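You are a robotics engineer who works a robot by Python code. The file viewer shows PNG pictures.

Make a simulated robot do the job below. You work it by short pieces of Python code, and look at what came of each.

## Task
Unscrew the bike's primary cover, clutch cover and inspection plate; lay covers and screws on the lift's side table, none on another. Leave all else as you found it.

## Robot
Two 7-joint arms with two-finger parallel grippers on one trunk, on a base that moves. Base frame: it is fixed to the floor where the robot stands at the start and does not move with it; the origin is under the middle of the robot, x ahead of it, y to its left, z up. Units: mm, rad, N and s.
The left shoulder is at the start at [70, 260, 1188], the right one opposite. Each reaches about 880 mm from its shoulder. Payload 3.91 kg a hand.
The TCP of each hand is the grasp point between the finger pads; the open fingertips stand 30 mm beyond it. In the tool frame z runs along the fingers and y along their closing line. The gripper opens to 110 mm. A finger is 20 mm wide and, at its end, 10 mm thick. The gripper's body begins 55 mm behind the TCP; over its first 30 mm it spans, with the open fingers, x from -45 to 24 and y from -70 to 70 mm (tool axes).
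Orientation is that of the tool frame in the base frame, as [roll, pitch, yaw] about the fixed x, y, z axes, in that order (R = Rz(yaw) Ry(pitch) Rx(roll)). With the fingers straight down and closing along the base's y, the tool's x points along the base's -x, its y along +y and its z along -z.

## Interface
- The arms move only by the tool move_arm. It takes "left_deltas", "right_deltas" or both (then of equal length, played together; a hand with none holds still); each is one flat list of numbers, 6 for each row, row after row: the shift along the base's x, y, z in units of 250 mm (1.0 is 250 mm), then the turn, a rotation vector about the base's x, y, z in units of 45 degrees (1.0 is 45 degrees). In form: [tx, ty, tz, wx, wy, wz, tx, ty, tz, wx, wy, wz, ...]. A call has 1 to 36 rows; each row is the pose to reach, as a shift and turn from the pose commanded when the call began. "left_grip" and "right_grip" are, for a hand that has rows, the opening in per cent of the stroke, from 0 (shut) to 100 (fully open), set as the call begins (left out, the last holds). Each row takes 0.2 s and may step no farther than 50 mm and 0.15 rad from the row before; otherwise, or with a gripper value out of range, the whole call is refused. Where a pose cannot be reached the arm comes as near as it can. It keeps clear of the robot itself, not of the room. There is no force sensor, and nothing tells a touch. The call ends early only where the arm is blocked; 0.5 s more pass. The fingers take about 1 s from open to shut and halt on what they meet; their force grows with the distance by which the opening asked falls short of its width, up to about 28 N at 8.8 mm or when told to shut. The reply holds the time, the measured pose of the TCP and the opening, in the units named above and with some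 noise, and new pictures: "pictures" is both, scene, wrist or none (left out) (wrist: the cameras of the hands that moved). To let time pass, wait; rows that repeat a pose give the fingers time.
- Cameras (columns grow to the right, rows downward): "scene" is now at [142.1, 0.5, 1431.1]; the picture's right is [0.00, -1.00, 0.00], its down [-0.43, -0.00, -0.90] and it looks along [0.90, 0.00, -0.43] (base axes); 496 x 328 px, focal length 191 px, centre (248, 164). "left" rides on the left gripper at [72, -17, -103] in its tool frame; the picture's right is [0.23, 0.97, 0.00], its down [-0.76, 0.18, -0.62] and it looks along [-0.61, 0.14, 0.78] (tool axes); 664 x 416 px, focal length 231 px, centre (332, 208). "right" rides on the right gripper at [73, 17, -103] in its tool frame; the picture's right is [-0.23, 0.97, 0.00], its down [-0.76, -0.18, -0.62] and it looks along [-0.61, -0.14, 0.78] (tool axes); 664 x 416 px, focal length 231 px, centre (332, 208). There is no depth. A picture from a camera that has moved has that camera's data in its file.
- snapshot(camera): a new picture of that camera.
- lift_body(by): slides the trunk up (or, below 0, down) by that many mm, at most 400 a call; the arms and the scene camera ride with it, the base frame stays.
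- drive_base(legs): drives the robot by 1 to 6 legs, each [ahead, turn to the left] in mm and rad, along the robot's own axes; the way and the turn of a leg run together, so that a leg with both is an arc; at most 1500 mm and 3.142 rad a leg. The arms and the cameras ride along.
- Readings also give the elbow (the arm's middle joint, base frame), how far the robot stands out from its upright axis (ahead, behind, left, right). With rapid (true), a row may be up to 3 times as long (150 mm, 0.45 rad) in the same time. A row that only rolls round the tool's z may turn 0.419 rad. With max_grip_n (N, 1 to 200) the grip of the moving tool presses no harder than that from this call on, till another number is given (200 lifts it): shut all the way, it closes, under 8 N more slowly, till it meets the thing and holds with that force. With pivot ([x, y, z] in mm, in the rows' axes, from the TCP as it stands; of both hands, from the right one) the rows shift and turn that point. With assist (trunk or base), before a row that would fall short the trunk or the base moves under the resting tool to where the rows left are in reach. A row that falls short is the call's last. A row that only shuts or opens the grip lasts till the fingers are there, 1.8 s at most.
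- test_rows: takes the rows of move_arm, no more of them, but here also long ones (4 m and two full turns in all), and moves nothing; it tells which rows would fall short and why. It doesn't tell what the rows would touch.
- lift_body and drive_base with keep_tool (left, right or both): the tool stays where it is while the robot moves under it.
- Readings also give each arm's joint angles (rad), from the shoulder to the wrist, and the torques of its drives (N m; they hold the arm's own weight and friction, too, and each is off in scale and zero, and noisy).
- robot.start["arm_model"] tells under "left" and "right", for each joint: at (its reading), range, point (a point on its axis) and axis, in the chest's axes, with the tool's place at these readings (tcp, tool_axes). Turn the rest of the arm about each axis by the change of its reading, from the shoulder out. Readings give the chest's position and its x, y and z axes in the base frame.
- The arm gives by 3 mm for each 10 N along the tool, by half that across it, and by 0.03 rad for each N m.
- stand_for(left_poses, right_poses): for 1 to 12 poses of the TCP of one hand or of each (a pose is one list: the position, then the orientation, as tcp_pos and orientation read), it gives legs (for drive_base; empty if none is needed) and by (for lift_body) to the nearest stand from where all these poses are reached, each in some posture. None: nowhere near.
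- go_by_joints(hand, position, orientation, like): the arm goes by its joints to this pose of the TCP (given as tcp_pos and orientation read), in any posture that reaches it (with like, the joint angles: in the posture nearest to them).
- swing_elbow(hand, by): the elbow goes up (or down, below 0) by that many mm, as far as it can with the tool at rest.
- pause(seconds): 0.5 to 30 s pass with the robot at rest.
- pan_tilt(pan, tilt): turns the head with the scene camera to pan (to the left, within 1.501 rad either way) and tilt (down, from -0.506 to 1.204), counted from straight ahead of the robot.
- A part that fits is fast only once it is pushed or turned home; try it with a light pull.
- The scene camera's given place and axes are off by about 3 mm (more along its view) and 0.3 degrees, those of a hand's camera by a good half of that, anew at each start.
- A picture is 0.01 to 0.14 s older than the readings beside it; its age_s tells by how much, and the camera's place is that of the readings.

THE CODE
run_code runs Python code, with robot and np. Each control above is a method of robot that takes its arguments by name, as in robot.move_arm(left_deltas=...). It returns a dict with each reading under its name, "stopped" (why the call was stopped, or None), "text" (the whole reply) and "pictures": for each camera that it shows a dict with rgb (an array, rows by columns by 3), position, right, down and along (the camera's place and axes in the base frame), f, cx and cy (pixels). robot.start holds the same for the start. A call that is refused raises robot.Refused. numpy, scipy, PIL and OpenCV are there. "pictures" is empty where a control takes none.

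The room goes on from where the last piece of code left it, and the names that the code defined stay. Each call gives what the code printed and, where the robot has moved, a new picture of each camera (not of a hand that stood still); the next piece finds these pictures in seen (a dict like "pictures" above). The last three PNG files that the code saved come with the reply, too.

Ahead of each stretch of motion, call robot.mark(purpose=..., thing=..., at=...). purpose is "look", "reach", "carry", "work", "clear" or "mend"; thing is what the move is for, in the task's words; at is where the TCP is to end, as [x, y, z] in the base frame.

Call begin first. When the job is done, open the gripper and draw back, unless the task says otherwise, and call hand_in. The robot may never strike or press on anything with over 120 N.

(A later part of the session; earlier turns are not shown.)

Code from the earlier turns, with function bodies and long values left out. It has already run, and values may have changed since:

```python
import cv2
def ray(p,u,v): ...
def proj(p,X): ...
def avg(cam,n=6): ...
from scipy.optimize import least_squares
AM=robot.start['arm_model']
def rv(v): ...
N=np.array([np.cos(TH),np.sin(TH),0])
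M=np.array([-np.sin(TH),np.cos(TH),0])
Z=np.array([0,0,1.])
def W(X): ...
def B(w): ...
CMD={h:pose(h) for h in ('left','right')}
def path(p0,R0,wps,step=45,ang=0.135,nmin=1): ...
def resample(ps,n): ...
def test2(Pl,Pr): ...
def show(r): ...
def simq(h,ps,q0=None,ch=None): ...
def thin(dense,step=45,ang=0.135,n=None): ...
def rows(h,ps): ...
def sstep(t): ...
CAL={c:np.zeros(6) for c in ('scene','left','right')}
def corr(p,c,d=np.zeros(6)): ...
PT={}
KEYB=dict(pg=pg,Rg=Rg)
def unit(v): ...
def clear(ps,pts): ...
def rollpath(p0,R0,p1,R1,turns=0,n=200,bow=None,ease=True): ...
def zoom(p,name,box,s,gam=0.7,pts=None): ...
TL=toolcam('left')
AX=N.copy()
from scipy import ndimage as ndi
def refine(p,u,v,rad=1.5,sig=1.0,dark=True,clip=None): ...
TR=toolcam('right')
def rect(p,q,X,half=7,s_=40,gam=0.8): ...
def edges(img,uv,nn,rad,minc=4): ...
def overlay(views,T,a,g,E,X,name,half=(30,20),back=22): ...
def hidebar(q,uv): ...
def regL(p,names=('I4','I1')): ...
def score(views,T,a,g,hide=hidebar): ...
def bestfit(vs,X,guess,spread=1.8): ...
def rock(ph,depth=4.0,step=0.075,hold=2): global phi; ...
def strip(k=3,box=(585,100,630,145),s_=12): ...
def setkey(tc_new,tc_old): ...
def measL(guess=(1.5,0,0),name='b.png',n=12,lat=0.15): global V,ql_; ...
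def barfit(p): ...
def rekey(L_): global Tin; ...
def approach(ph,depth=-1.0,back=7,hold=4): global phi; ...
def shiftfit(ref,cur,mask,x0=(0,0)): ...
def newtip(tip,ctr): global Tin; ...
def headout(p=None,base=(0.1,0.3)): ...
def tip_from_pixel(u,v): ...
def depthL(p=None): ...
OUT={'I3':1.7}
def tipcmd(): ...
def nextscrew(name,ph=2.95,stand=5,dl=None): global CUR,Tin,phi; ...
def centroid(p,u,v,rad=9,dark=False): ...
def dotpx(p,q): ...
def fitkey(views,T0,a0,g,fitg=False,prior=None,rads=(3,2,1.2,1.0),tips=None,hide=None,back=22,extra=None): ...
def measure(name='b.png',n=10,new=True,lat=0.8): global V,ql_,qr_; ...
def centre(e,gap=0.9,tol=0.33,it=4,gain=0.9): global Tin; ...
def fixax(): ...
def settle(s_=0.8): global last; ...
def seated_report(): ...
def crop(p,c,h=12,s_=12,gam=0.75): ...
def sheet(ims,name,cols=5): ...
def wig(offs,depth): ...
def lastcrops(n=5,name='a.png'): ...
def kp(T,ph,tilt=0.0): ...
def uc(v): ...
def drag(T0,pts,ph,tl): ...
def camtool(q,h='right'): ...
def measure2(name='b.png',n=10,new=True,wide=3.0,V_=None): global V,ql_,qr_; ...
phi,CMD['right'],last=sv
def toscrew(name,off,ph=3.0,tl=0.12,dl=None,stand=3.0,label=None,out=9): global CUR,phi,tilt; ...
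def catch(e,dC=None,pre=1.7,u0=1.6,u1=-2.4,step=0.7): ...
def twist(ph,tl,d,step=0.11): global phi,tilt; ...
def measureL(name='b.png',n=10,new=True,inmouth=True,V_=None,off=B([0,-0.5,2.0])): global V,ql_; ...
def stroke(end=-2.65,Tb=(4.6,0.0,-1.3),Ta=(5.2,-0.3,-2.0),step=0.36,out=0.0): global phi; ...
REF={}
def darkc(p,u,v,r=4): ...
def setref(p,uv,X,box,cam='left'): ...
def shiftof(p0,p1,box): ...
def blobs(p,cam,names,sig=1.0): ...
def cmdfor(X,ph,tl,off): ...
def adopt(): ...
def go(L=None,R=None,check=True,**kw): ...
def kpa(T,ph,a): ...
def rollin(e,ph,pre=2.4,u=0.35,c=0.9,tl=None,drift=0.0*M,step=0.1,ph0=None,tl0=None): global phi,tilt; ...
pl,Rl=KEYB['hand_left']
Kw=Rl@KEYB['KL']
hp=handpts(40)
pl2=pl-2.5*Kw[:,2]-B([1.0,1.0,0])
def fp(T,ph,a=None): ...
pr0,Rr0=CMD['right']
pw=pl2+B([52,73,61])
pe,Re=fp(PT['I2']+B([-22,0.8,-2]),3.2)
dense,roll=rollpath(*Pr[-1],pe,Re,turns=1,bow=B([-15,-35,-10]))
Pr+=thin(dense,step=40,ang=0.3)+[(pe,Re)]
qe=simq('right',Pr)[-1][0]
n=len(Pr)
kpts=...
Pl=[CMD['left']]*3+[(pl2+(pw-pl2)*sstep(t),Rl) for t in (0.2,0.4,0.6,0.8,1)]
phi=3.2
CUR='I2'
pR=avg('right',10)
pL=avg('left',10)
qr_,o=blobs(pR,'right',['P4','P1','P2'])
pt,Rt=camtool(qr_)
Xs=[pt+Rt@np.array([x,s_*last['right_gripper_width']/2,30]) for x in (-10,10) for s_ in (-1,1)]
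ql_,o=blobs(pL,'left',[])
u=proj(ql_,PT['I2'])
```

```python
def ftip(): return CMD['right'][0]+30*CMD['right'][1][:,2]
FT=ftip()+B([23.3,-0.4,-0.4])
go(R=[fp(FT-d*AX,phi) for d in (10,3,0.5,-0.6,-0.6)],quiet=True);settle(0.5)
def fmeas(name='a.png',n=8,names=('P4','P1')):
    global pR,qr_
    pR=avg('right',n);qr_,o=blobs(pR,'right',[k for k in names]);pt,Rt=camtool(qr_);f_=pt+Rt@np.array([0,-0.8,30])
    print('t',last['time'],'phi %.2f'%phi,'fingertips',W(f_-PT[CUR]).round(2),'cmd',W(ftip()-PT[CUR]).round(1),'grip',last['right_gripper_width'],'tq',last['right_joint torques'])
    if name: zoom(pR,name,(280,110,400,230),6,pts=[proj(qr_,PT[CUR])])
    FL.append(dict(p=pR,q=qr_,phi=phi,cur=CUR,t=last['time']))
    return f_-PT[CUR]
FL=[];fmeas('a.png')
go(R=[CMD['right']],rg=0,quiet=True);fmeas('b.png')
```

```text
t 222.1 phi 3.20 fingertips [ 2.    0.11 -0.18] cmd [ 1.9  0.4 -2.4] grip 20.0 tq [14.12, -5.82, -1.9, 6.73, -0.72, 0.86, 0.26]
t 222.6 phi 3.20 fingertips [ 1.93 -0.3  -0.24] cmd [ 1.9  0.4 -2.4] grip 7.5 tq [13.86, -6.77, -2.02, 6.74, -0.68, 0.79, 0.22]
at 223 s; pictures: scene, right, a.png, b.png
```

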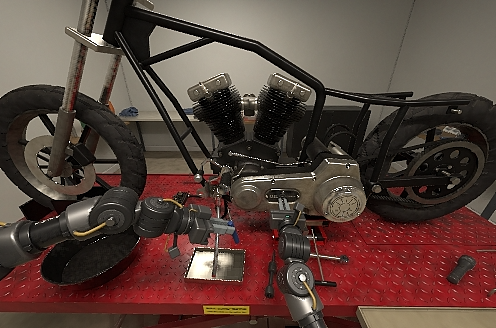

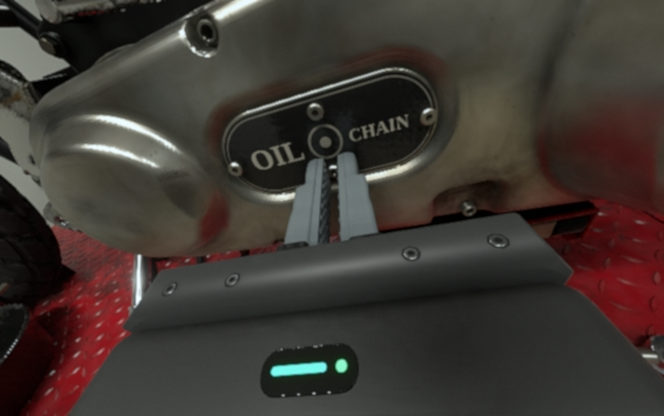

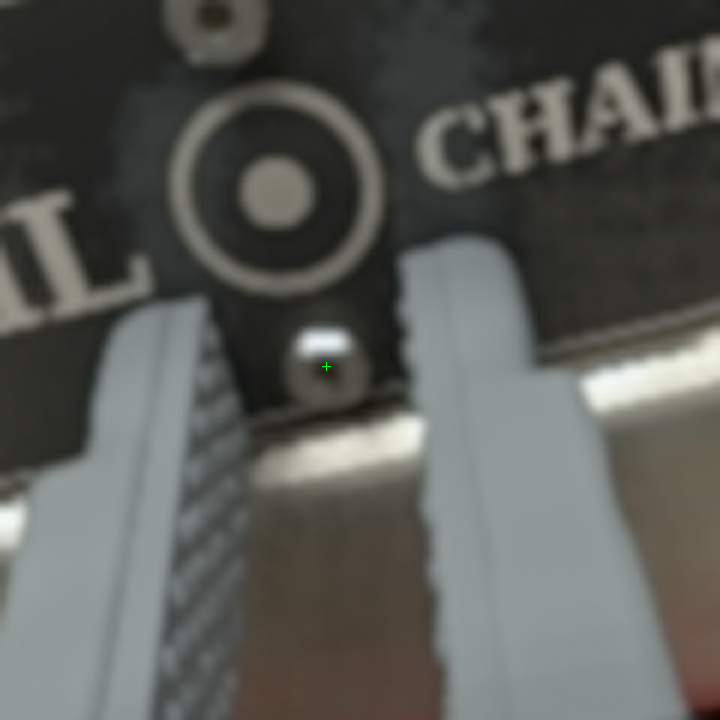

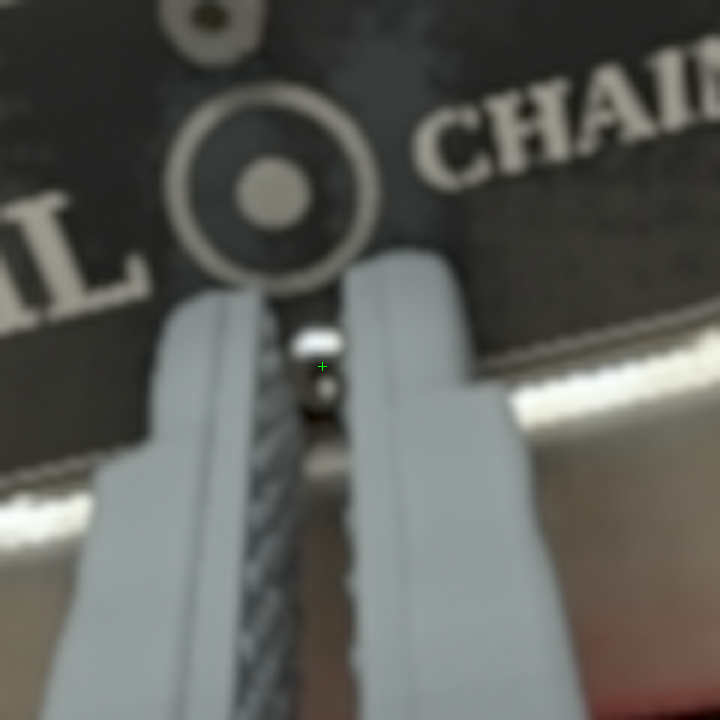

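```python
def spin(p1,back0=0.0,pitch=0.85,step=0.385,rg=None,dry=False):
    global phi
    T0=ftip();n=int(np.ceil(abs(p1-phi)/step));P=[]
    for i in range(1,n+1):
        t=i/n;P.append(fp(T0-AX*(back0*min(1,i/2)+pitch*(phi-p1)*t/6.283),phi+(p1-phi)*t))
    if dry: return robot.test_rows(right_deltas=rows('right',P))['text']
    go(R=P,rapid=True,quiet=True,rg=rg);phi=p1
for p1 in (-3.08,-3.4,-3.8): print(p1,spin(p1,1.8,dry=True)[:150])
robot.mark(purpose='work',thing='bottom screw of the inspection plate',at=CMD['right'][0].tolist())
spin(-3.083,1.8);settle(0.5);fmeas('a.png');print(last['right_joint angles'],W(last['right_elbow']) if 'right_elbow' in last else '')
```

```text
-3.08 every row is in reach
-3.4 every row is in reach
-3.8 every row is in reach
t 227.0 phi -3.08 fingertips [-2.38 -0.61  0.83] cmd [-0.8  0.4 -2.4] grip 0.0 tq [19.11, -0.55, 5.76, -1.65, 1.73, 0.7, 0.29]
[1.4, 0.319, -2.203, 1.576, 1.159, -1.225, -2.032] [ 667.083 -373.623 1106.8  ]
at 227 s; pictures: scene, right, a.png
```

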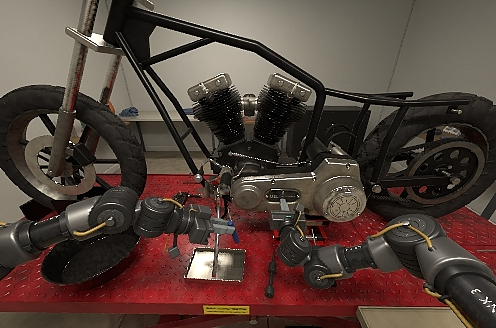

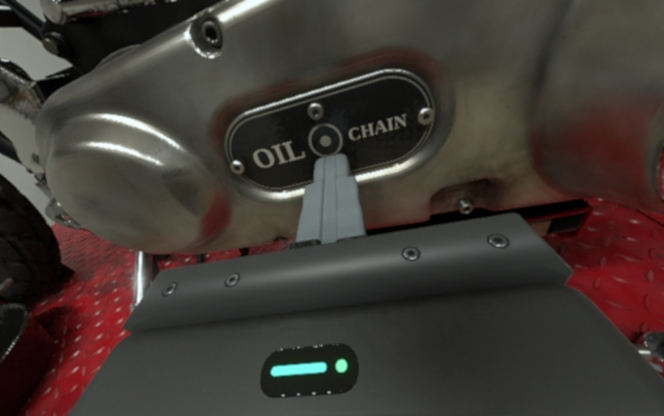

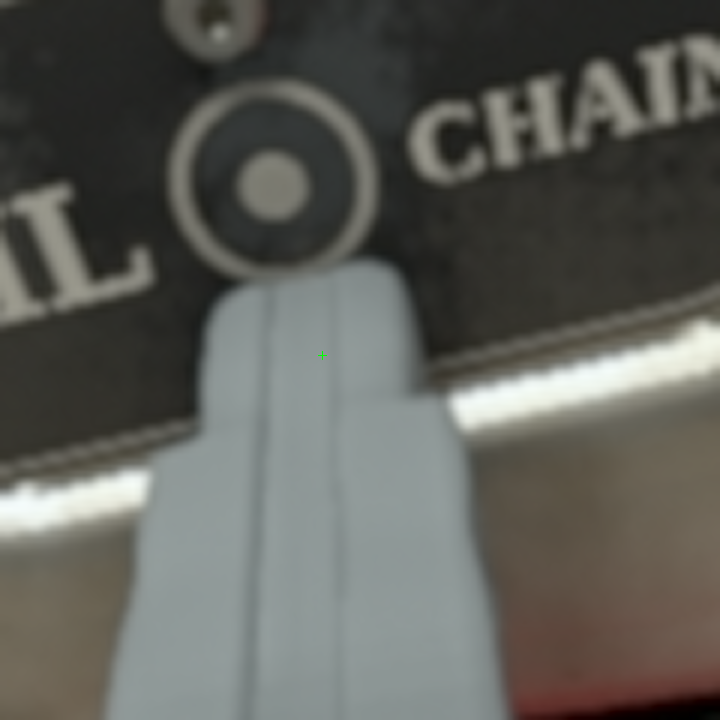

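```python
go(R=[CMD['right']],rg=18,quiet=True);fmeas('a.png',n=16)
def plateH(p0,p1,q0,q1,X,mask_r=(8,45)):
    """warp both views onto the plane of the plate; returns the two rectified pictures"""
    n0=PT['dot']@N;Xp=X+N*(n0-X@N);s_=8;half=40
    a=rect(p0,q0,Xp,half,s_,1.0).astype(np.float32);b=rect(p1,q1,Xp,half,s_,1.0).astype(np.float32)
    yy,xx=np.mgrid[:2*half*s_,:2*half*s_];m=((yy<(half-11)*s_)).astype(np.uint8)
    Wm=np.eye(2,3,dtype=np.float32);cc,Wm=cv2.findTransformECC(a.mean(2).clip(0,120),b.mean(2).clip(0,120),Wm,cv2.MOTION_EUCLIDEAN,(3,50,1e-5),m,5)
    b=cv2.warpAffine(b,Wm,a.shape[1::-1],flags=cv2.INTER_CUBIC|cv2.WARP_INVERSE_MAP);print(cc,Wm.round(3).ravel())
    return a,b
a,b=plateH(FL[0]['p'],FL[-1]['p'],FL[0]['q'],FL[-1]['q'],PT['I2'])
ims=[]
for t in (a,b):
    t=cv2.resize(t[320-220:320+80,320-100:320+100],None,fx=3,fy=3,interpolation=cv2.INTER_CUBIC);t=(255*(t.clip(0,255)/255)**0.7).astype(np.uint8)
    for x in range(12,900,48): t[x]=t[x]*0.8+50
    ims.append(t)
sheet(ims,'b.png',2)
```

```text
t 228.1 phi -3.08 fingertips [0.3  0.12 0.75] cmd [-0.8  0.4 -2.4] grip 20.2 tq [17.55, -0.8, 4.93, -0.12, 1.94, 0.48, 0.29]
0.9947387446496725 [ 1.    -0.001  0.21   0.001  1.    -0.124]
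at 228 s; pictures: scene, right, a.png, b.png
```

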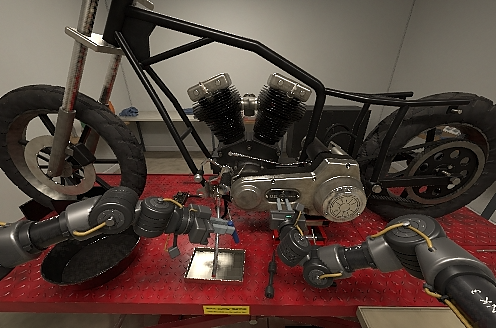

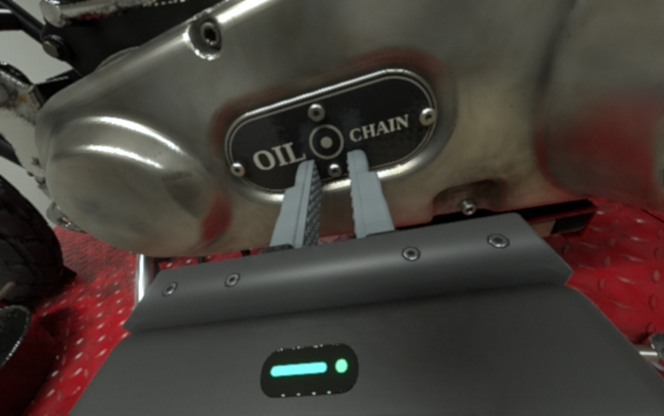

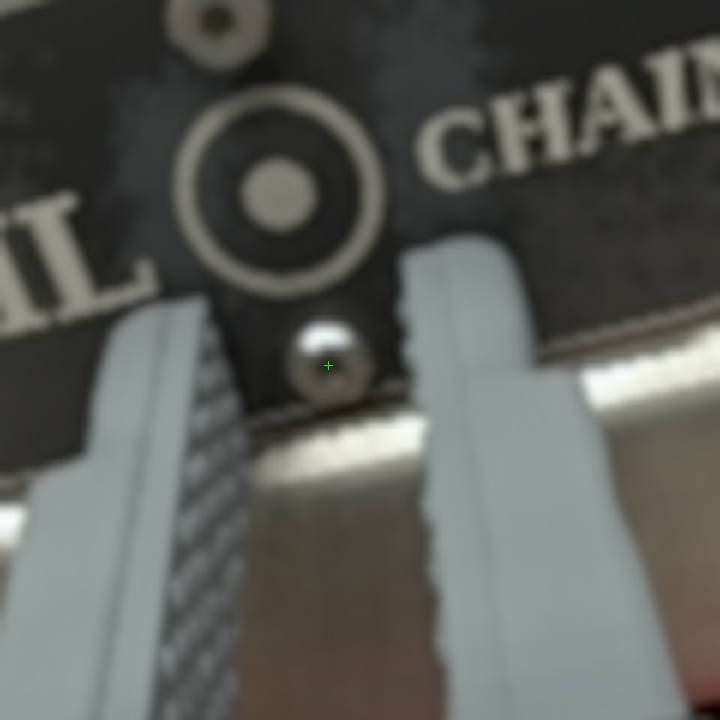

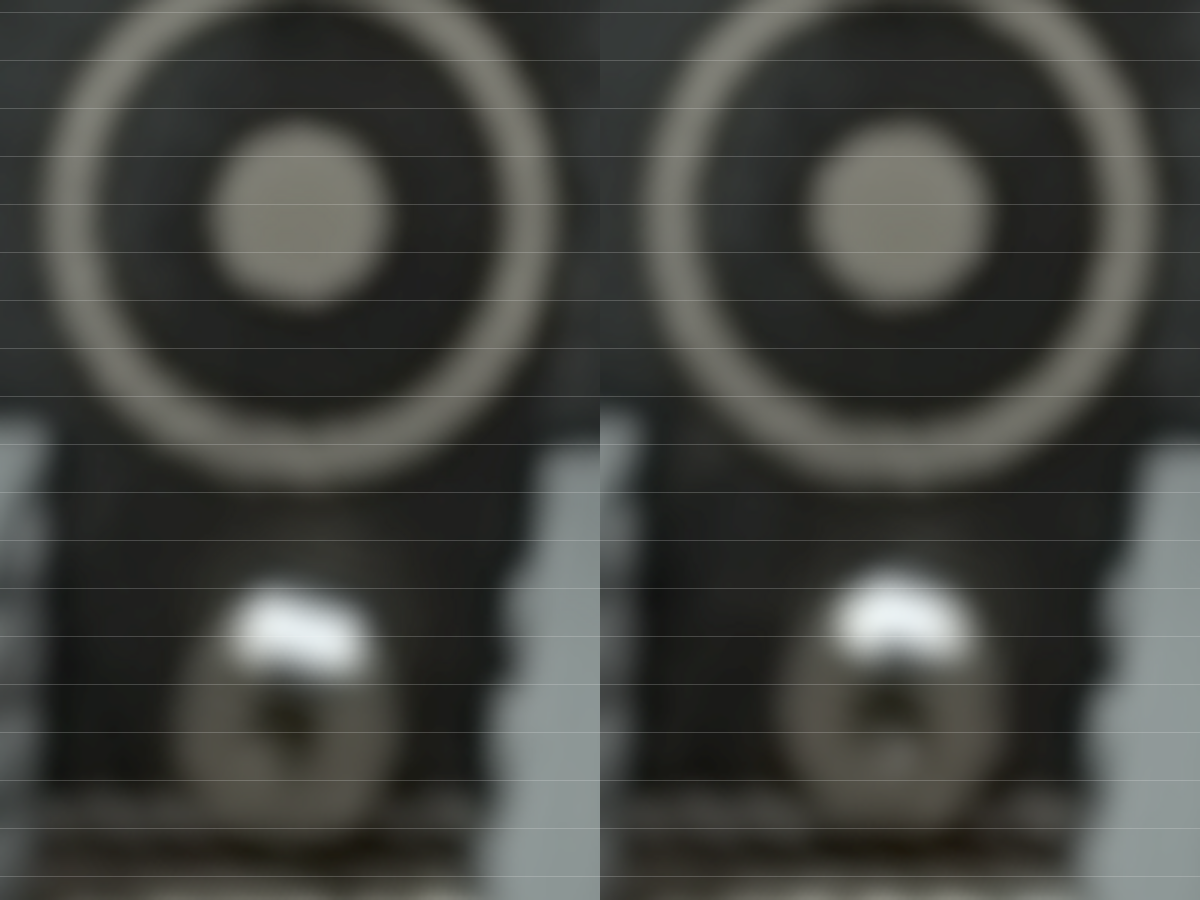

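```python
pl_,Rl_=CMD['left'];q=corr(avg('left',1),CAL['left'])
d0=unit(PT['I2']-q['position']);d1=unit(ray(q,432,205)) if np.ndim(ray(q,432,205))==1 else unit(ray(q,432,205)[1])
w=np.cross(d1,d0);w=unit(w)*np.arcsin(np.linalg.norm(w));Rl2=rv(w)@Rl_;print(W(w))
pl3=pl_+B([0,-10,0])
print('key tip',W(pl3+Rl2@(KEYB['kc']+121*KEYB['KL'][:,2])),'cam',W(pl3+Rl2@TL['position']),clear([(pl3,Rl2)],kpts))
print(robot.test_rows(left_deltas=rows('left',path(pl_,Rl_,[(pl3,Rl2)])))['text'])
```

```text
[ 0.061  0.077 -0.297]
key tip [921.105  14.201 985.691] cam [ 761.684  169.746 1031.649] [74.]
every row is in reach
at 228 s; pictures: scene
```

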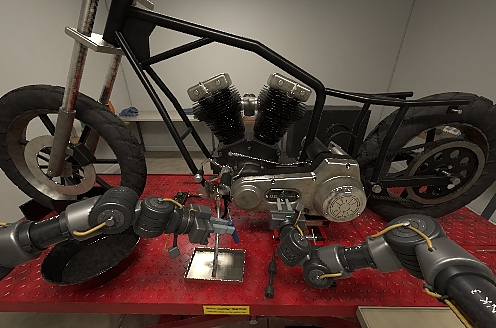

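```python
robot.mark(purpose='look',thing='bottom screw of the inspection plate',at=pl3.tolist())
T0=ftip();Pr=[fp(T0-2*AX,phi+(-1.57-phi)*t) for t in (0.25,0.5,0.75,1)]
go(L=path(pl_,Rl_,[(pl3,Rl2)],nmin=4),R=Pr,rapid=True,quiet=True);phi=-1.57;settle(0.7)
pL=avg('left',20);ql_,o=blobs(pL,'left',[]);u=proj(ql_,PT['I2']);print(u,o)
zoom(pL,'b.png',(int(u[0])-30,int(u[1])-15,int(u[0])+30,int(u[1])+40),16,pts=[proj(ql_,x) for x in [PT[k] for k in ('I1','I2','I3','I4','dot')]])
fmeas('a.png')
```

```text
[413.881 193.749] {'dot': (np.float64(412.20777358157665), np.float64(205.89457268675764))}
t 230.9 phi -1.57 fingertips [ -1.29 -15.3    8.6 ] cmd [-2.8  0.4 -2.4] grip 17.3 tq [8.86, -14.77, -1.91, 7.48, -6.17, 0.76, 0.43]
at 231 s; pictures: scene, right, left, b.png, a.png
```

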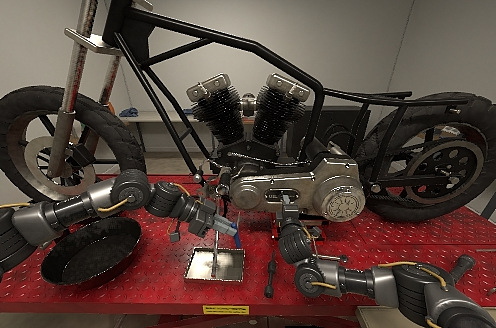

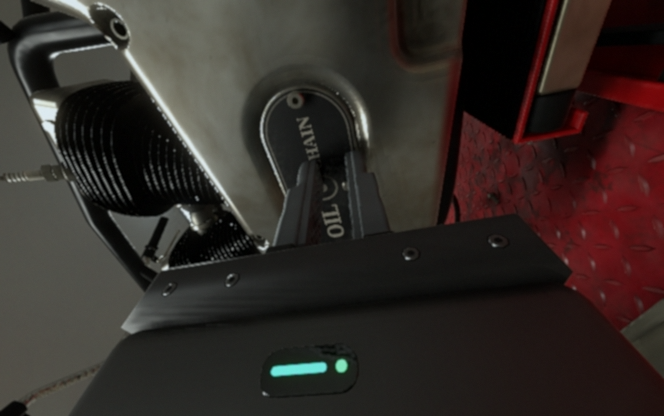

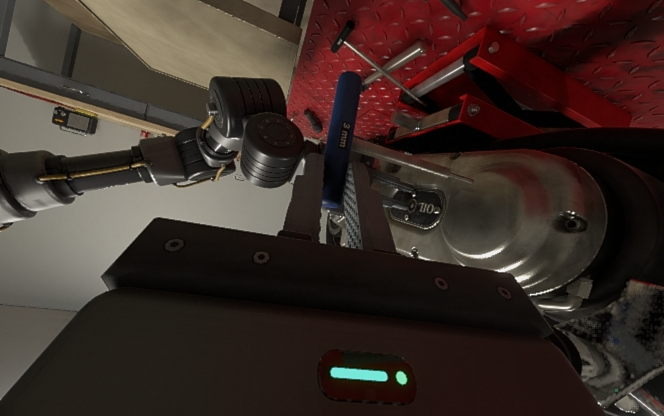

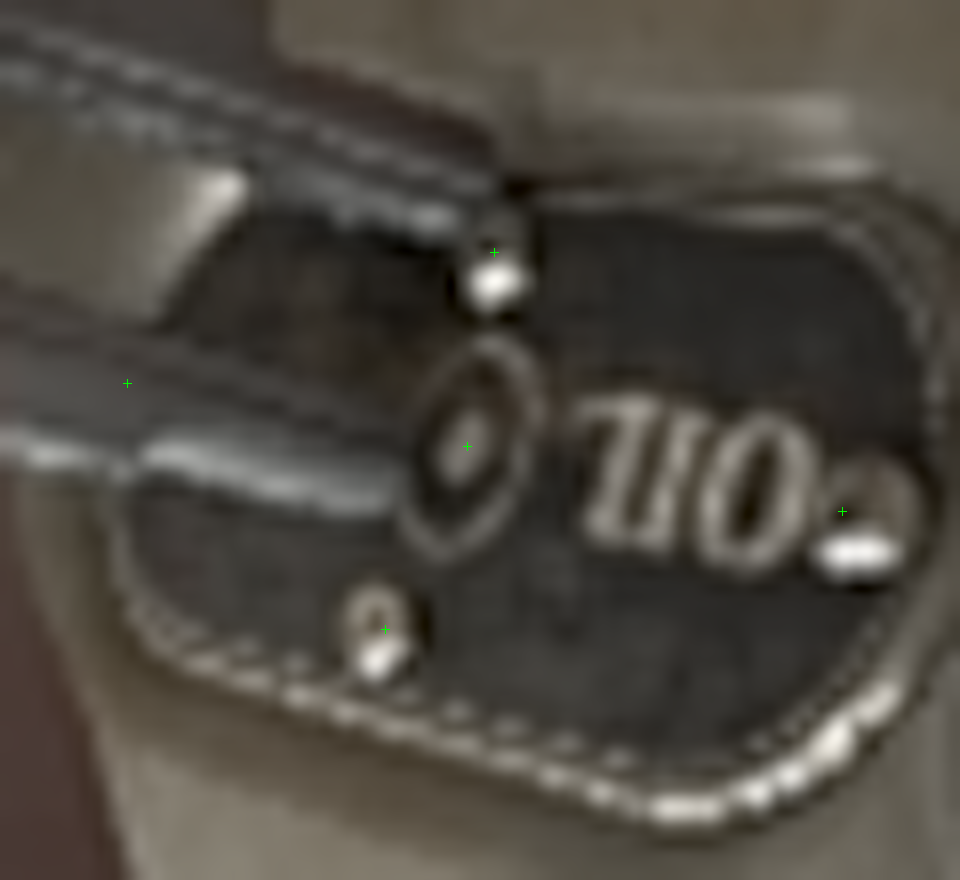

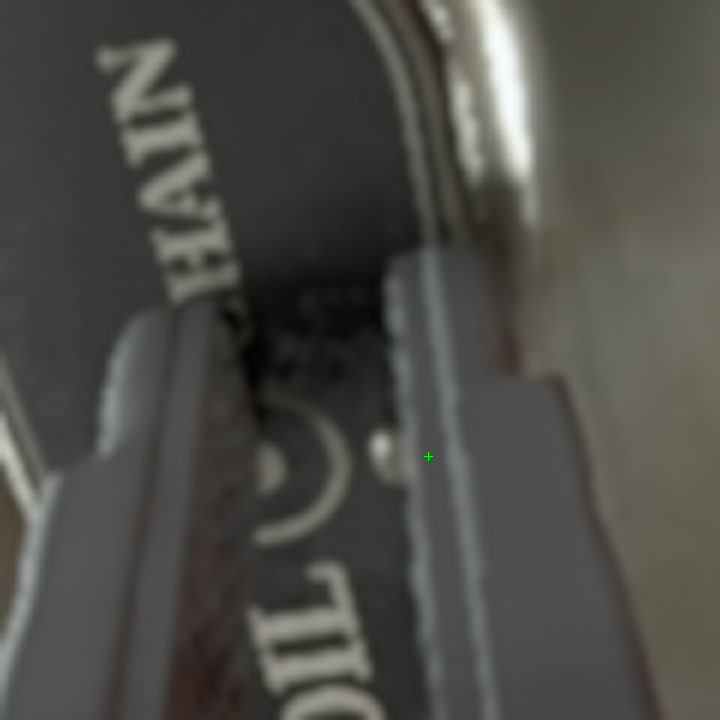

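```python
show(last);print(last['text'])
robot.mark(purpose='mend',thing='fingertips pressing on the inspection plate',at=(CMD['right'][0]-10*AX).tolist())
T0=ftip();go(R=[fp(T0-d*AX,phi) for d in (5,10,10)]);settle(0.5)
fmeas('a.png');show(last)
pL=avg('left',20);ql_,o=blobs(pL,'left',[]);u=proj(ql_,PT['I2']);print(u,o)
zoom(pL,'b.png',(int(u[0])-30,int(u[1])-15,int(u[0])+30,int(u[1])+40),16,pts=[proj(ql_,x) for x in [PT[k] for k in ('I1','I2','I3','I4','dot')]])
```

```text
t=230.9 stopped=None
 left W=[ 797.    48.4 1031. ] err=[0.1 0.1 0.8] rot=[0.001 0.001 0.001] grip=15.6 q=[ 1.46  0.66 -1.4   1.74 -0.78  0.29  1.37]
 right W=[ 945.9 -152.9  999.1] err=[  1.7 -12.8   8. ] rot=[-0.012 -0.019 -0.035] grip=17.3 q=[ 1.08  0.37 -1.67  1.57  1.16 -0.98 -0.97]
time: 230.9
left_tcp_pos: [774.8, 192.8, 1031.0]
left_orientation: [-3.003, 0.964, 2.017]
left_gripper_width: 15.6
left_joint angles: [1.457, 0.66, -1.395, 1.742, -0.775, 0.293, 1.37]
left_joint torques: [21.66, 0.67, 10.5, -0.15, 1.76, 0.28, 0.03]
left_elbow: [524.1, 557.7, 1157.5]
right_tcp_pos: [957.9, 22.0, 999.1]
right_orientation: [-1.552, -0.011, -1.423]
right_gripper_width: 17.3
right_joint angles: [1.08, 0.367, -1.669, 1.574, 1.159, -0.979, -0.969]
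right_joint torques: [8.86, -14.77, -1.91, 7.48, -6.17, 0.76, 0.43]
right_elbow: [686.7, -262.5, 1014.2]
trunk travel left (down, up): [-698.0, 242.0]
robot x, y, heading: [236.8, 22.5, 0.193]
stands out: [740.0, 284.0, 538.0, 438.0]
chest position: [234.0, 18.6, 1187.7]
chest axes: [[0.9816, 0.1908, 0.0017], [-0.1908, 0.9816, 0.0031], [-0.0011, -0.0034, 1.0]]
head pan, tilt: [0.005, 0.449]
t=231.7 stopped=None
 left W=[ 799.9   50.1 1028.8] err=[ 3.1  1.8 -1.4] rot=[0.002 0.004 0.001] grip=15.6 q=[ 1.46  0.66 -1.4   1.74 -0.78  0.29  1.37]
 right W=[ 945.5 -152.3  998.3] err=[ 11.4 -12.2   7.2] rot=[-0.011 -0.03  -0.037] grip=17.8 q=[ 1.08  0.36 -1.68  1.58  1.21 -0.97 -1.01]
t 232.2 phi -1.57 fingertips [ -1.88 -14.85   8.56] cmd [-12.8   0.4  -2.4] grip 17.8 tq [5.62, -16.09, -3.99, 10.53, -5.76, 0.32, 0.38]
t=232.2 stopped=None
 left W=[ 799.7   49.9 1028.8] err=[ 2.8  1.6 -1.4] rot=[0.002 0.004 0.001] grip=15.6 q=[ 1.46  0.66 -1.4   1.74 -0.78  0.29  1.37]
 right W=[ 945.4 -152.2  998.2] err=[ 11.3 -12.1   7.1] rot=[-0.009 -0.032 -0.037] grip=17.8 q=[ 1.08  0.36 -1.68  1.58  1.2  -0.97 -1.  ]
[411.691 194.639] {'dot': (np.float64(409.98229726909136), np.float64(206.80165694039104))}
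at 232 s; pictures: scene, a.png, b.png
```

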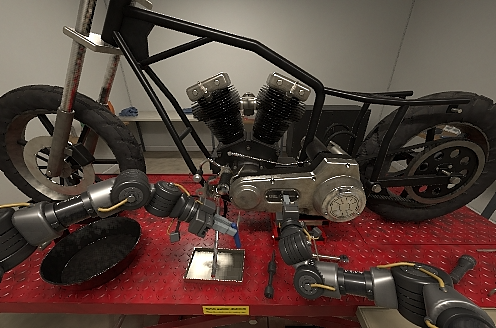

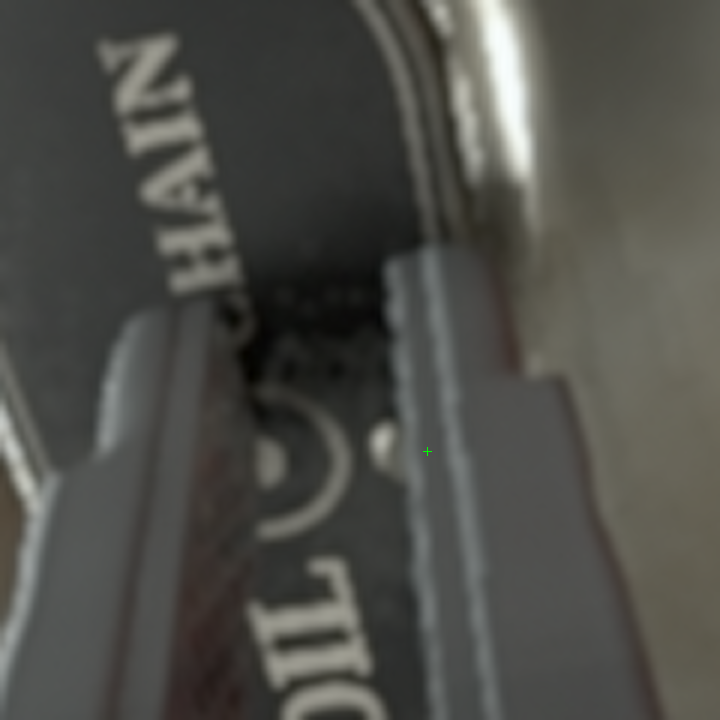

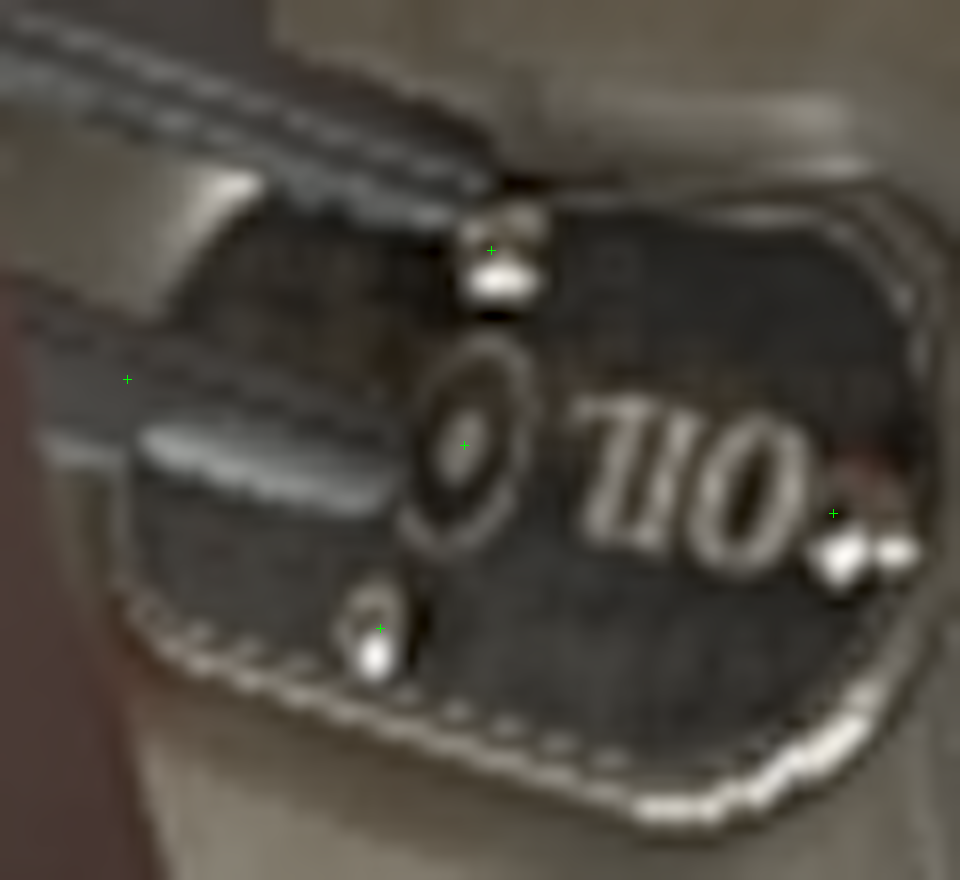

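```python
X=PT['I2']
P=[fp(X+B(d),phi) for d in [(-9,-5,0.5),(-5,-11,4),(-3.5,-15,6),(-3.5,-18,7),(-6,-19,7),(-10,-19,7),(-13,-19,7),(-13,-19,7)]]
go(R=P);settle(0.5);fmeas('a.png');show(last)
pL=avg('left',20);ql_,o=blobs(pL,'left',[]);u=proj(ql_,PT['I2']);print(u,o)
zoom(pL,'b.png',(int(u[0])-30,int(u[1])-15,int(u[0])+30,int(u[1])+40),16,pts=[proj(ql_,x) for x in [PT[k] for k in ('I1','I2','I3','I4','dot')]])
```

```text
t=234.1 stopped=None
 left W=[ 798.5   52.2 1028.4] err=[ 1.6  3.9 -1.8] rot=[-0.003  0.002 -0.   ] grip=15.6 q=[ 1.46  0.66 -1.4   1.74 -0.78  0.29  1.37]
 right W=[ 933.7 -159.3 1001.3] err=[-0.2  0.2  0.8] rot=[-0.019  0.004  0.004] grip=20.0 q=[ 1.08  0.43 -1.66  1.68  1.15 -0.99 -0.99]
t 234.6 phi -1.57 fingertips [-12.22 -18.51   8.32] cmd [-13. -19.   7.] grip 20.0 tq [16.31, -1.04, 5.29, 2.1, 1.41, 0.73, 0.24]
t=234.6 stopped=None
 left W=[ 798.5   52.3 1028.3] err=[ 1.6  4.  -1.9] rot=[-0.003  0.002 -0.   ] grip=15.6 q=[ 1.46  0.66 -1.4   1.74 -0.78  0.29  1.37]
 right W=[ 933.7 -159.2 1001.1] err=[-0.2  0.3  0.6] rot=[-0.019  0.004  0.004] grip=20.0 q=[ 1.08  0.42 -1.66  1.67  1.15 -0.99 -0.99]
[411.641 194.087] {'dot': (np.float64(409.9275865943713), np.float64(206.1417584826058))}
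at 235 s; pictures: scene, right, a.png, b.png
```

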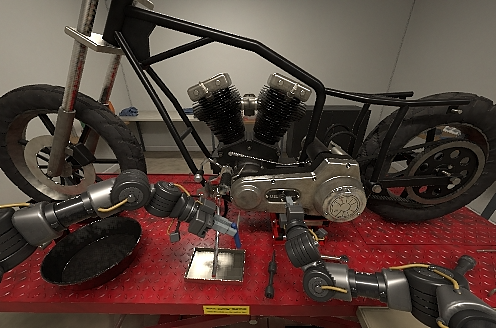

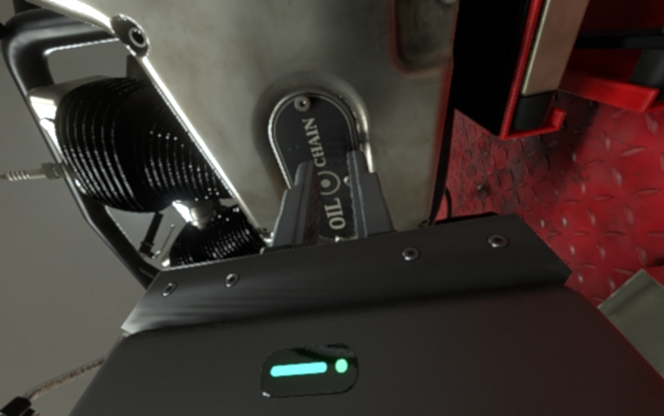

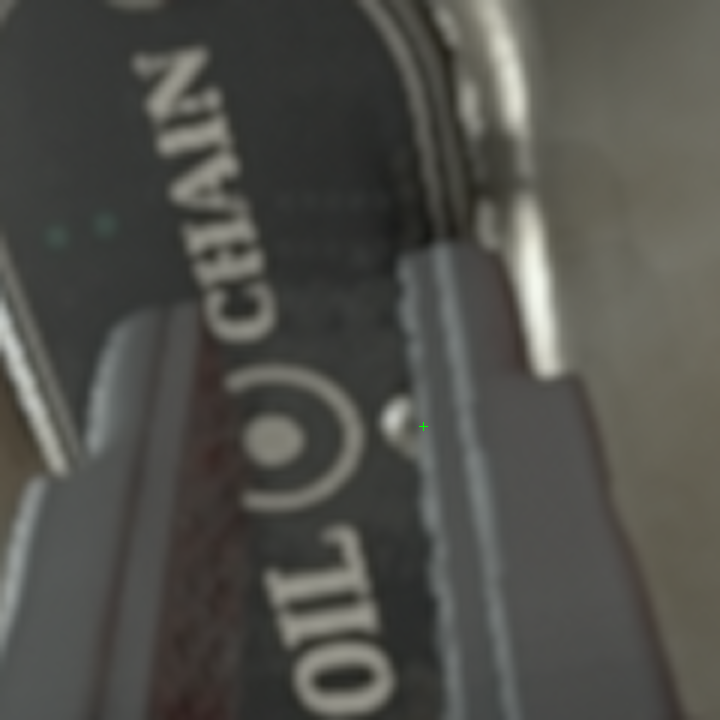

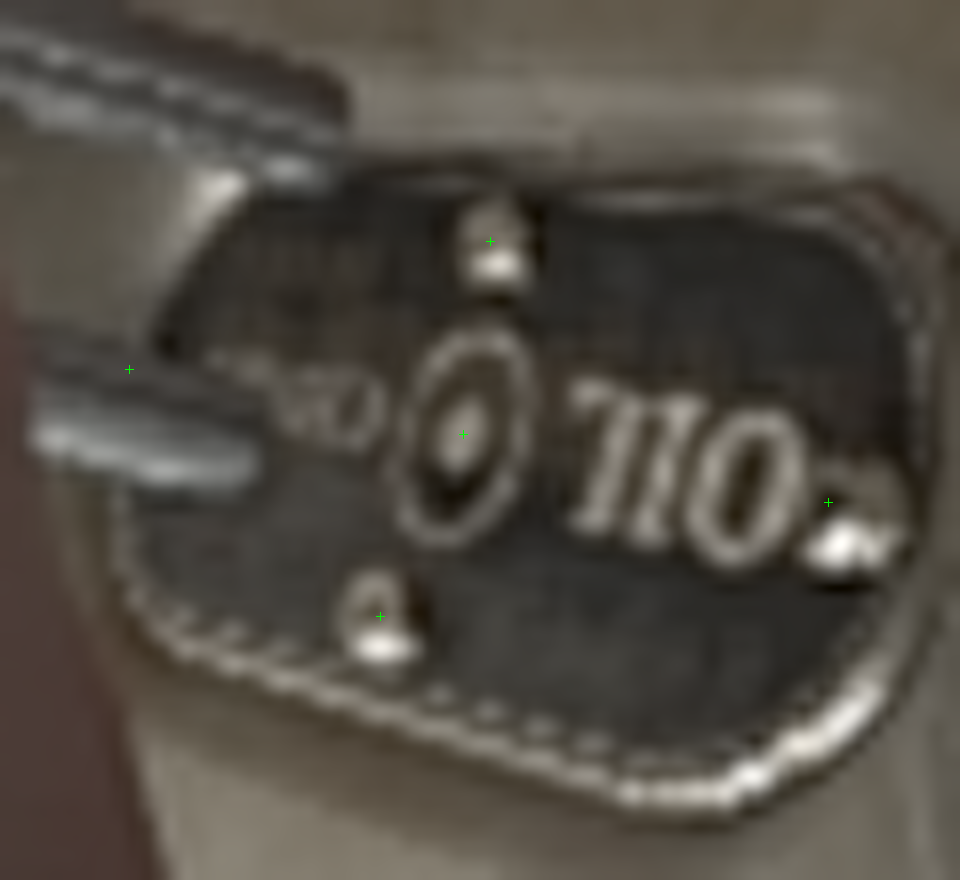

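```python
T0=ftip()
for p1 in (-3.4,-3.8,-4.4,-5,2.0,2.6,3.2,3.8):
    n=int(np.ceil(abs(p1-phi)/0.4));P=[fp(T0,phi+(p1-phi)*i/n) for i in range(1,n+1)]
    print(p1,robot.test_rows(right_deltas=rows('right',P))['text'][:160],simq('right',P)[-1][0])
```

```text
-3.4 every row is in reach [ 1.439  0.351 -2.273  1.645  1.268 -1.234 -2.383]
-3.8 every row is in reach [ 1.536  0.302 -2.437  1.651  1.238 -1.311 -2.606]
-4.4 every row is in reach [ 1.623  0.255 -2.566  1.668  1.136 -1.375 -2.986]
-5 right hand would fall short: row 8, 9 (row 8: joint 3, 7 at its end (1 is at the shoulder); short by 2.0 mm and 0.122 rad; another posture of the arm reaches th [ 1.825  0.155 -2.566  1.752 -0.173 -1.459 -2.28 ]
2.0 every row is in reach [ 0.529  0.136 -0.685  1.724  0.678 -0.647  2.041]
2.6 every row is in reach [ 0.467  0.036 -0.529  1.733  0.571 -0.605  2.538]
3.2 every row is in reach [ 0.408 -0.108 -0.332  1.742  0.424 -0.561  3.002]
3.8 right hand would fall short: row 13, 14 (row 13: the arm would meet the robot's body; short by 0.0 mm and 0.14 rad; another posture of the arm reaches the last  [ 0.424 -0.401 -0.129  1.8    0.549 -0.669  3.002]
at 235 s; pictures: scene
```

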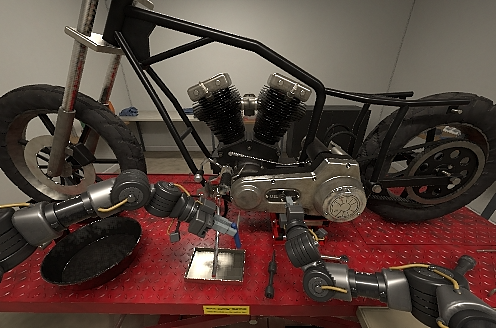

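```python
def ease(n,r=2):
    """fractions for n rows with a ramp of r rows at both ends"""
    v=np.minimum(np.minimum(np.arange(1,n+1),np.arange(n,0,-1))/(r+1),1);return np.cumsum(v)/v.sum()
def froll(p1,T1=None,step=0.36,rg=None,r=2):
    global phi
    T0=ftip();T1=T0 if T1 is None else T1;n=int(np.ceil(abs(p1-phi)/step))+r
    n=max(n,int(np.linalg.norm(T1-T0)/15)+2)
    P=[fp(T0+(T1-T0)*t,phi+(p1-phi)*t) for t in ease(n,r)]
    go(R=P,rapid=True,quiet=True,rg=rg);phi=p1
robot.mark(purpose='reach',thing='bottom screw of the inspection plate',at=fp(PT['I2'],3.1)[0].tolist())
froll(-1.3,PT['I2']+B([-12,0.2,-1.6]),rg=24);settle(0.5);fmeas('a.png',n=16)
froll(1.84,PT['I2']+B([-12,0.4,-2.4]));settle(0.5);fmeas('b.png',n=16)
def both(i,j,X,name='c.png',half=24,s_=14):
    n0=PT['dot']@N;Xp=X+N*(n0-X@N);ims=[]
    for k in (i,j):
        t=rect(FL[k]['p'],FL[k]['q'],Xp,half,s_,0.7).copy();t[:,half*s_]=t[:,half*s_]*0.7+70;ims.append(t)
    sheet(ims,name,2)
both(-2,-1,PT['dot'],half=26)
```

```text
t 236.1 phi -1.30 fingertips [-11.9   -0.44   1.36] cmd [-12.    0.2  -1.6] grip 26.1 tq [16.74, -0.69, 5.01, 2.6, 1.35, 0.72, 0.25]
t 239.2 phi 1.84 fingertips [-10.13   2.69  -1.72] cmd [-12.    0.4  -2.4] grip 26.1 tq [14.42, -3.21, 1.32, 5.99, 0.26, 0.84, 0.24]
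at 239 s; pictures: scene, right, a.png, b.png, c.png
```

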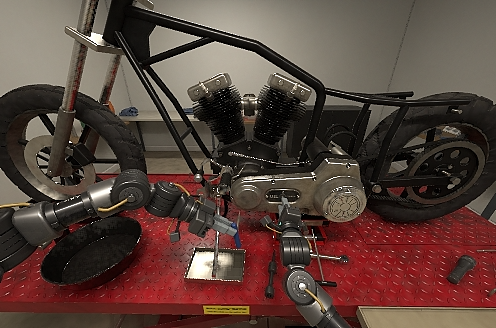

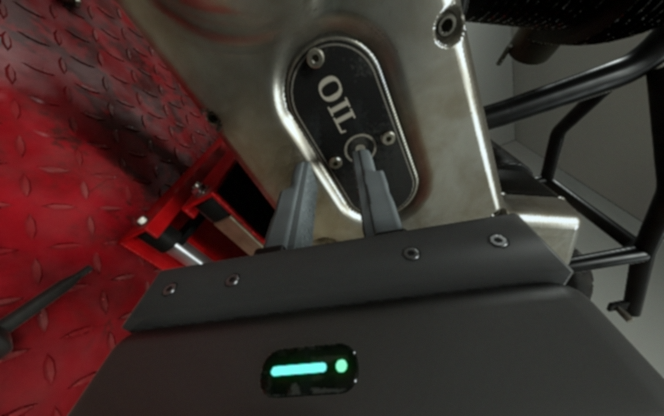

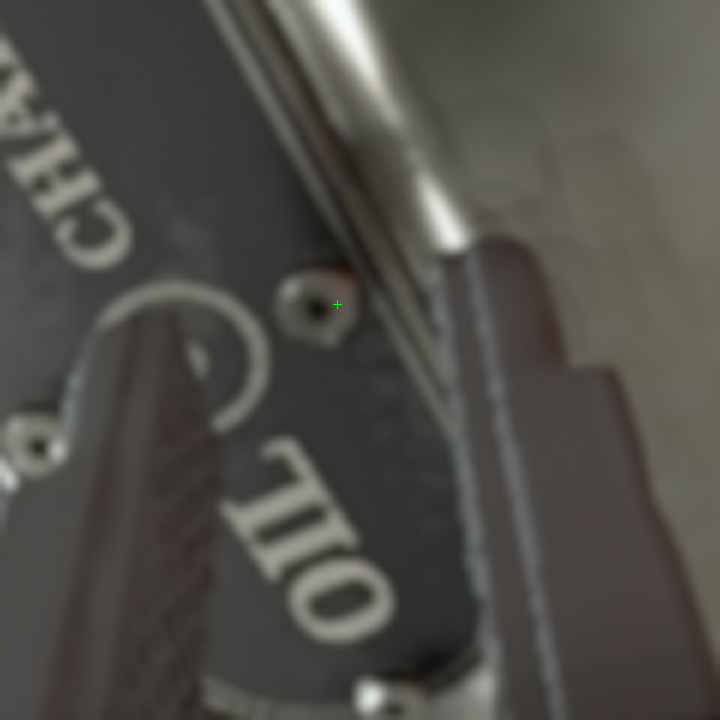

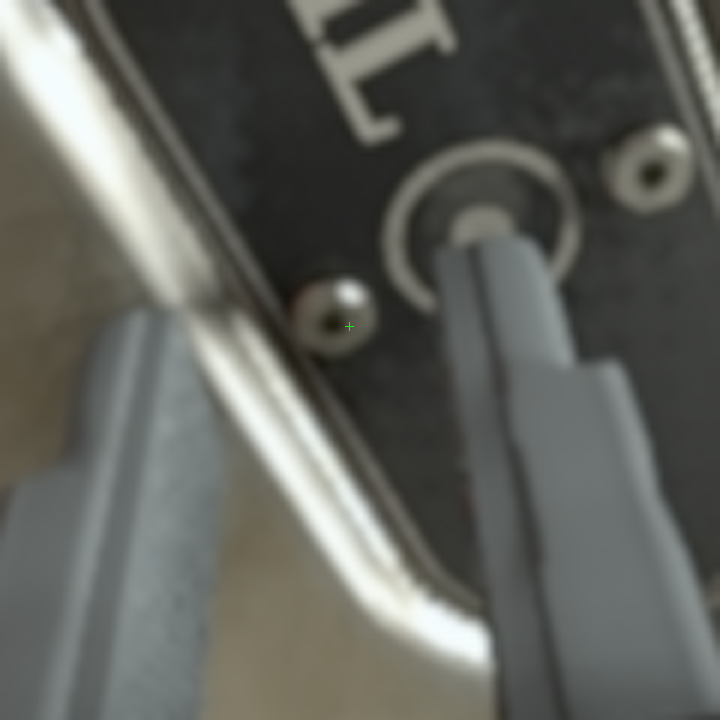

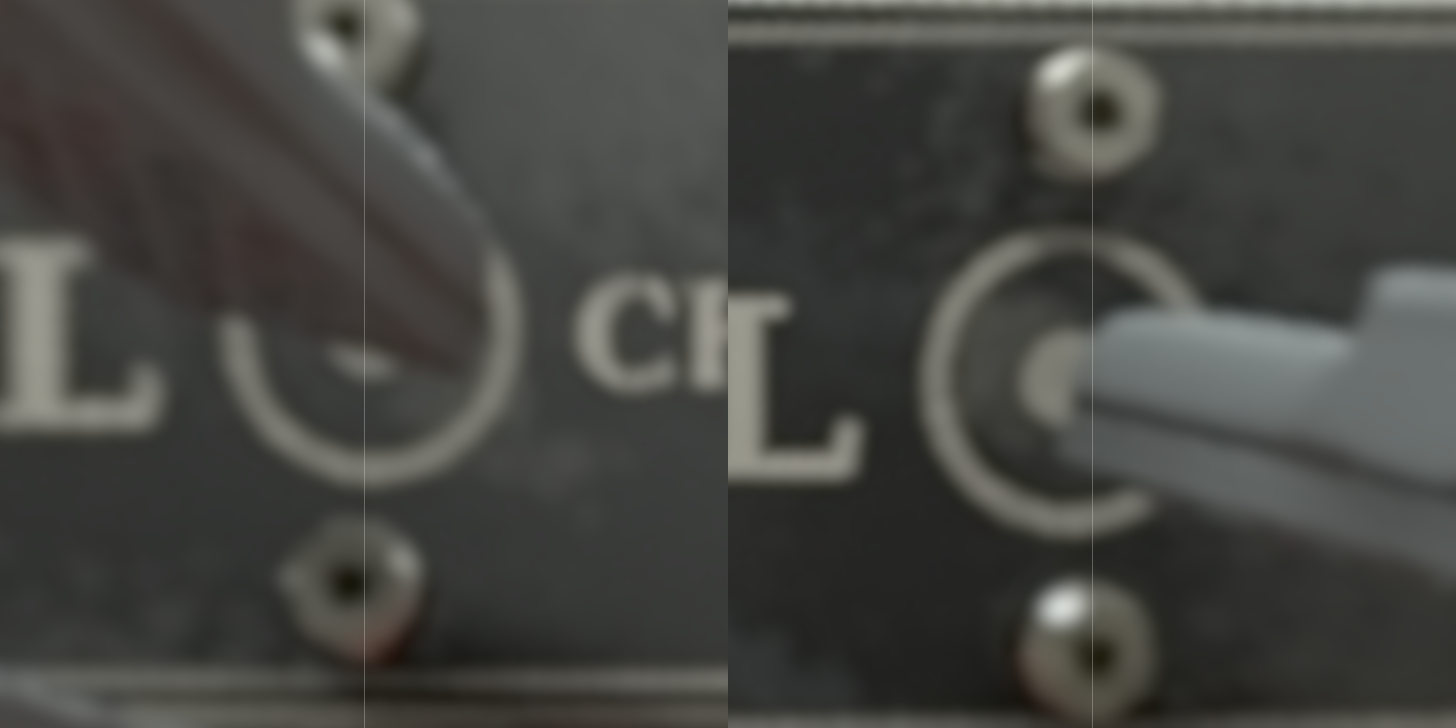

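```python
def hpass(p,s1=0.7,s2=4):
    g_=np.log(np.asarray(p['rgb'],np.float32).mean(2).clip(0,170)+15);return cv2.GaussianBlur(g_,(0,0),s1)-cv2.GaussianBlur(g_,(0,0),s2)
def samp(im,uv): return ndi.map_coordinates(im,[uv[:,1]-0.5,uv[:,0]-0.5],order=3,prefilter=False,mode='nearest')
def fmask(w,h='right',grow=5):
    Tc={'right':TR,'left':TL}[h];m=np.zeros((416,664),np.uint8)
    for s_ in (-1,1):
        pts=np.array([[x,-0.8*(h=='right')+s_*(w/2+d),z] for x in (-10,10) for d,z in ((0,30),(10,30),(11,8),(17,5),(20,-50),(0,-50))],float)
        cv2.fillConvexPoly(m,cv2.convexHull(proj(Tc,pts).astype(np.int32)),1)
    body=[(0,416),(60,416),(135,290),(540,212),(580,275),(664,416)] if h=='right' else [(0,416),(105,275),(150,215),(535,280),(600,416)]
    cv2.fillPoly(m,[np.array(body,np.int32)],1);m[:3]=1;m[:,:3]=1;m[:,-3:]=1
    return cv2.dilate(m,np.ones((2*grow+1,2*grow+1),np.uint8))
yy,zz=np.meshgrid(np.arange(-52,52.1,0.7),np.arange(-14,14.1,0.7));PG=PT['dot']+yy.reshape(-1,1)*M+zz.reshape(-1,1)*Z
def vis(q,X,mask):
    uv=proj(q,X);i=np.clip(uv.astype(int),0,[663,415]);return mask[i[:,1],i[:,0]]==0
# reference: first close view, tied to the known screw places
f0=FL[0];o={'dot':dotpx(f0['p'],f0['q'])[1]}
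for k in ('I1','I3','I4','P4','P1'):
    o[k]=refine(f0['p'],*proj(f0['q'],PT[k]-OUT.get(k,0)*N),rad=2,sig=1.2)
    print(k,np.array(o[k])-proj(f0['q'],PT[k]-OUT.get(k,0)*N))
TPL={'X':PG,'v':samp(hpass(f0['p']),proj(f0['q'],PG)),'ok':vis(f0['q'],PG,fmask(20))}
def regT(p,w,T=None,cam='right',q0=None,search=3.5,sp=1.5,sr=2.0):
    T=T or TPL;im=hpass(p);q=corr(p,CAL[cam]);ok=T['ok']&vis(q,T['X'],fmask(w,cam,8));X=T['X'][ok];v=T['v'][ok]
    best=max(((np.corrcoef(samp(im,proj(q,X)+[a,b]),v)[0,1],a,b) for a in np.arange(-search*1.6,search*1.6+.1,1) for b in np.arange(-search*1.6,search*1.6+.1,1)))
    dist=np.mean((X-q['position'])@q['along']);d0=np.r_[-best[1]*dist/231,-best[2]*dist/231,0,0,0,0]
    def f(d):
        s_=samp(im,proj(corr(p,CAL[cam],d),X));s_=(s_-s_.mean())/s_.std()
        return np.r_[(s_-(v-v.mean())/v.std())*0.5,d/np.array([sp]*3+[sr]*3)]
    S=least_squares(f,d0,loss='soft_l1',diff_step=None,x_scale=1.0,jac='3-point')
    qq=corr(p,CAL[cam],S.x);return qq,np.corrcoef(samp(im,proj(qq,X)),v)[0,1]
for f_,w in zip(FL,(20,7.5,0,20.2,17.3,17.8,20,26.1,26.1)):
    q,cc=regT(f_['p'],w);pt,Rt=camtool(q);f_['q2']=q;print(f_['t'],'%.2f'%f_['phi'],W(pt+Rt@np.array([0,-0.8,30])-PT['I2']).round(2),round(cc,2))
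```

```text
I1 [0.125 0.125]
I3 [ 0.875 -1.375]
I4 [0.25 0.25]
P4 [-1.625  1.125]
P1 [0.625 0.125]
222.1 3.20 [ 2.    0.11 -0.18] 1.0
222.6 3.20 [ 2.   -0.28 -0.23] 0.99
227.0 -3.08 [-1.99 -0.62  0.67] 0.97
228.1 -3.08 [0.08 0.1  0.84] 0.99
230.9 -1.57 [ -0.41 -14.11   6.85] 0.95
232.2 -1.57 [ -1.02 -13.87   6.93] 0.95
234.6 -1.57 [-12.99 -18.96   8.01] 0.93
236.1 -1.30 [-11.2    0.5   -1.06] 0.95
239.2 1.84 [-11.47   1.66  -0.56] 0.97
at 239 s; pictures: none, as the robot has not moved
```

```python
def fmeas(name='a.png',n=8,box=(280,110,400,230),s_=5):
    global pR,qr_
    pR=avg('right',n);qr_,cc=regT(pR,last['right_gripper_width']);pt,Rt=camtool(qr_);f_=pt+Rt@np.array([-0.8,-0.8,30])
    print('t',last['time'],'phi %.2f'%phi,'fingertips',W(f_-PT[CUR]).round(2),'cmd',W(ftip()-PT[CUR]).round(1),'grip',last['right_gripper_width'],'cc %.2f'%cc,'tq',last['right_joint torques'])
    if name: zoom(pR,name,box,s_,pts=[proj(qr_,PT[CUR])])
    FL.append(dict(p=pR,q=qr_,phi=phi,cur=CUR,t=last['time'],w=last['right_gripper_width']))
    return f_-PT[CUR]
FO=B([0,-0.1,-1.7]);T0=ftip();T1=PT['I2']+FO
P=[fp(T0+(T1-8*AX-T0)*t,phi+(3.05-phi)*t) for t in ease(5)]+[fp(T1+d*AX,3.05) for d in (-4,-1,1.2,2.3,2.3)]
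go(R=P,rapid=True,quiet=True,rg=18);phi=3.05
fmeas('a.png')
robot.mark(purpose='work',thing='bottom screw of the inspection plate',at=CMD['right'][0].tolist())
go(R=[CMD['right']],rg=0,quiet=True);print(last['right_gripper_width'])
froll(0.9,step=0.25);fmeas('b.png')
```

```text
t 241.3 phi 3.05 fingertips [ 2.   -0.88  0.78] cmd [ 2.3 -0.1 -1.7] grip 20.0 cc 0.98 tq [13.27, -5.94, -1.29, 6.11, -0.6, 0.79, 0.3]
7.6
t 244.7 phi 0.90 fingertips [ 0.32 16.91  0.96] cmd [ 2.3 -0.1 -1.7] grip 0.1 cc 0.98 tq [14.16, 11.33, 10.65, 0.4, 8.74, -0.61, 0.06]
at 245 s; pictures: scene, right, left, a.png, b.png
```

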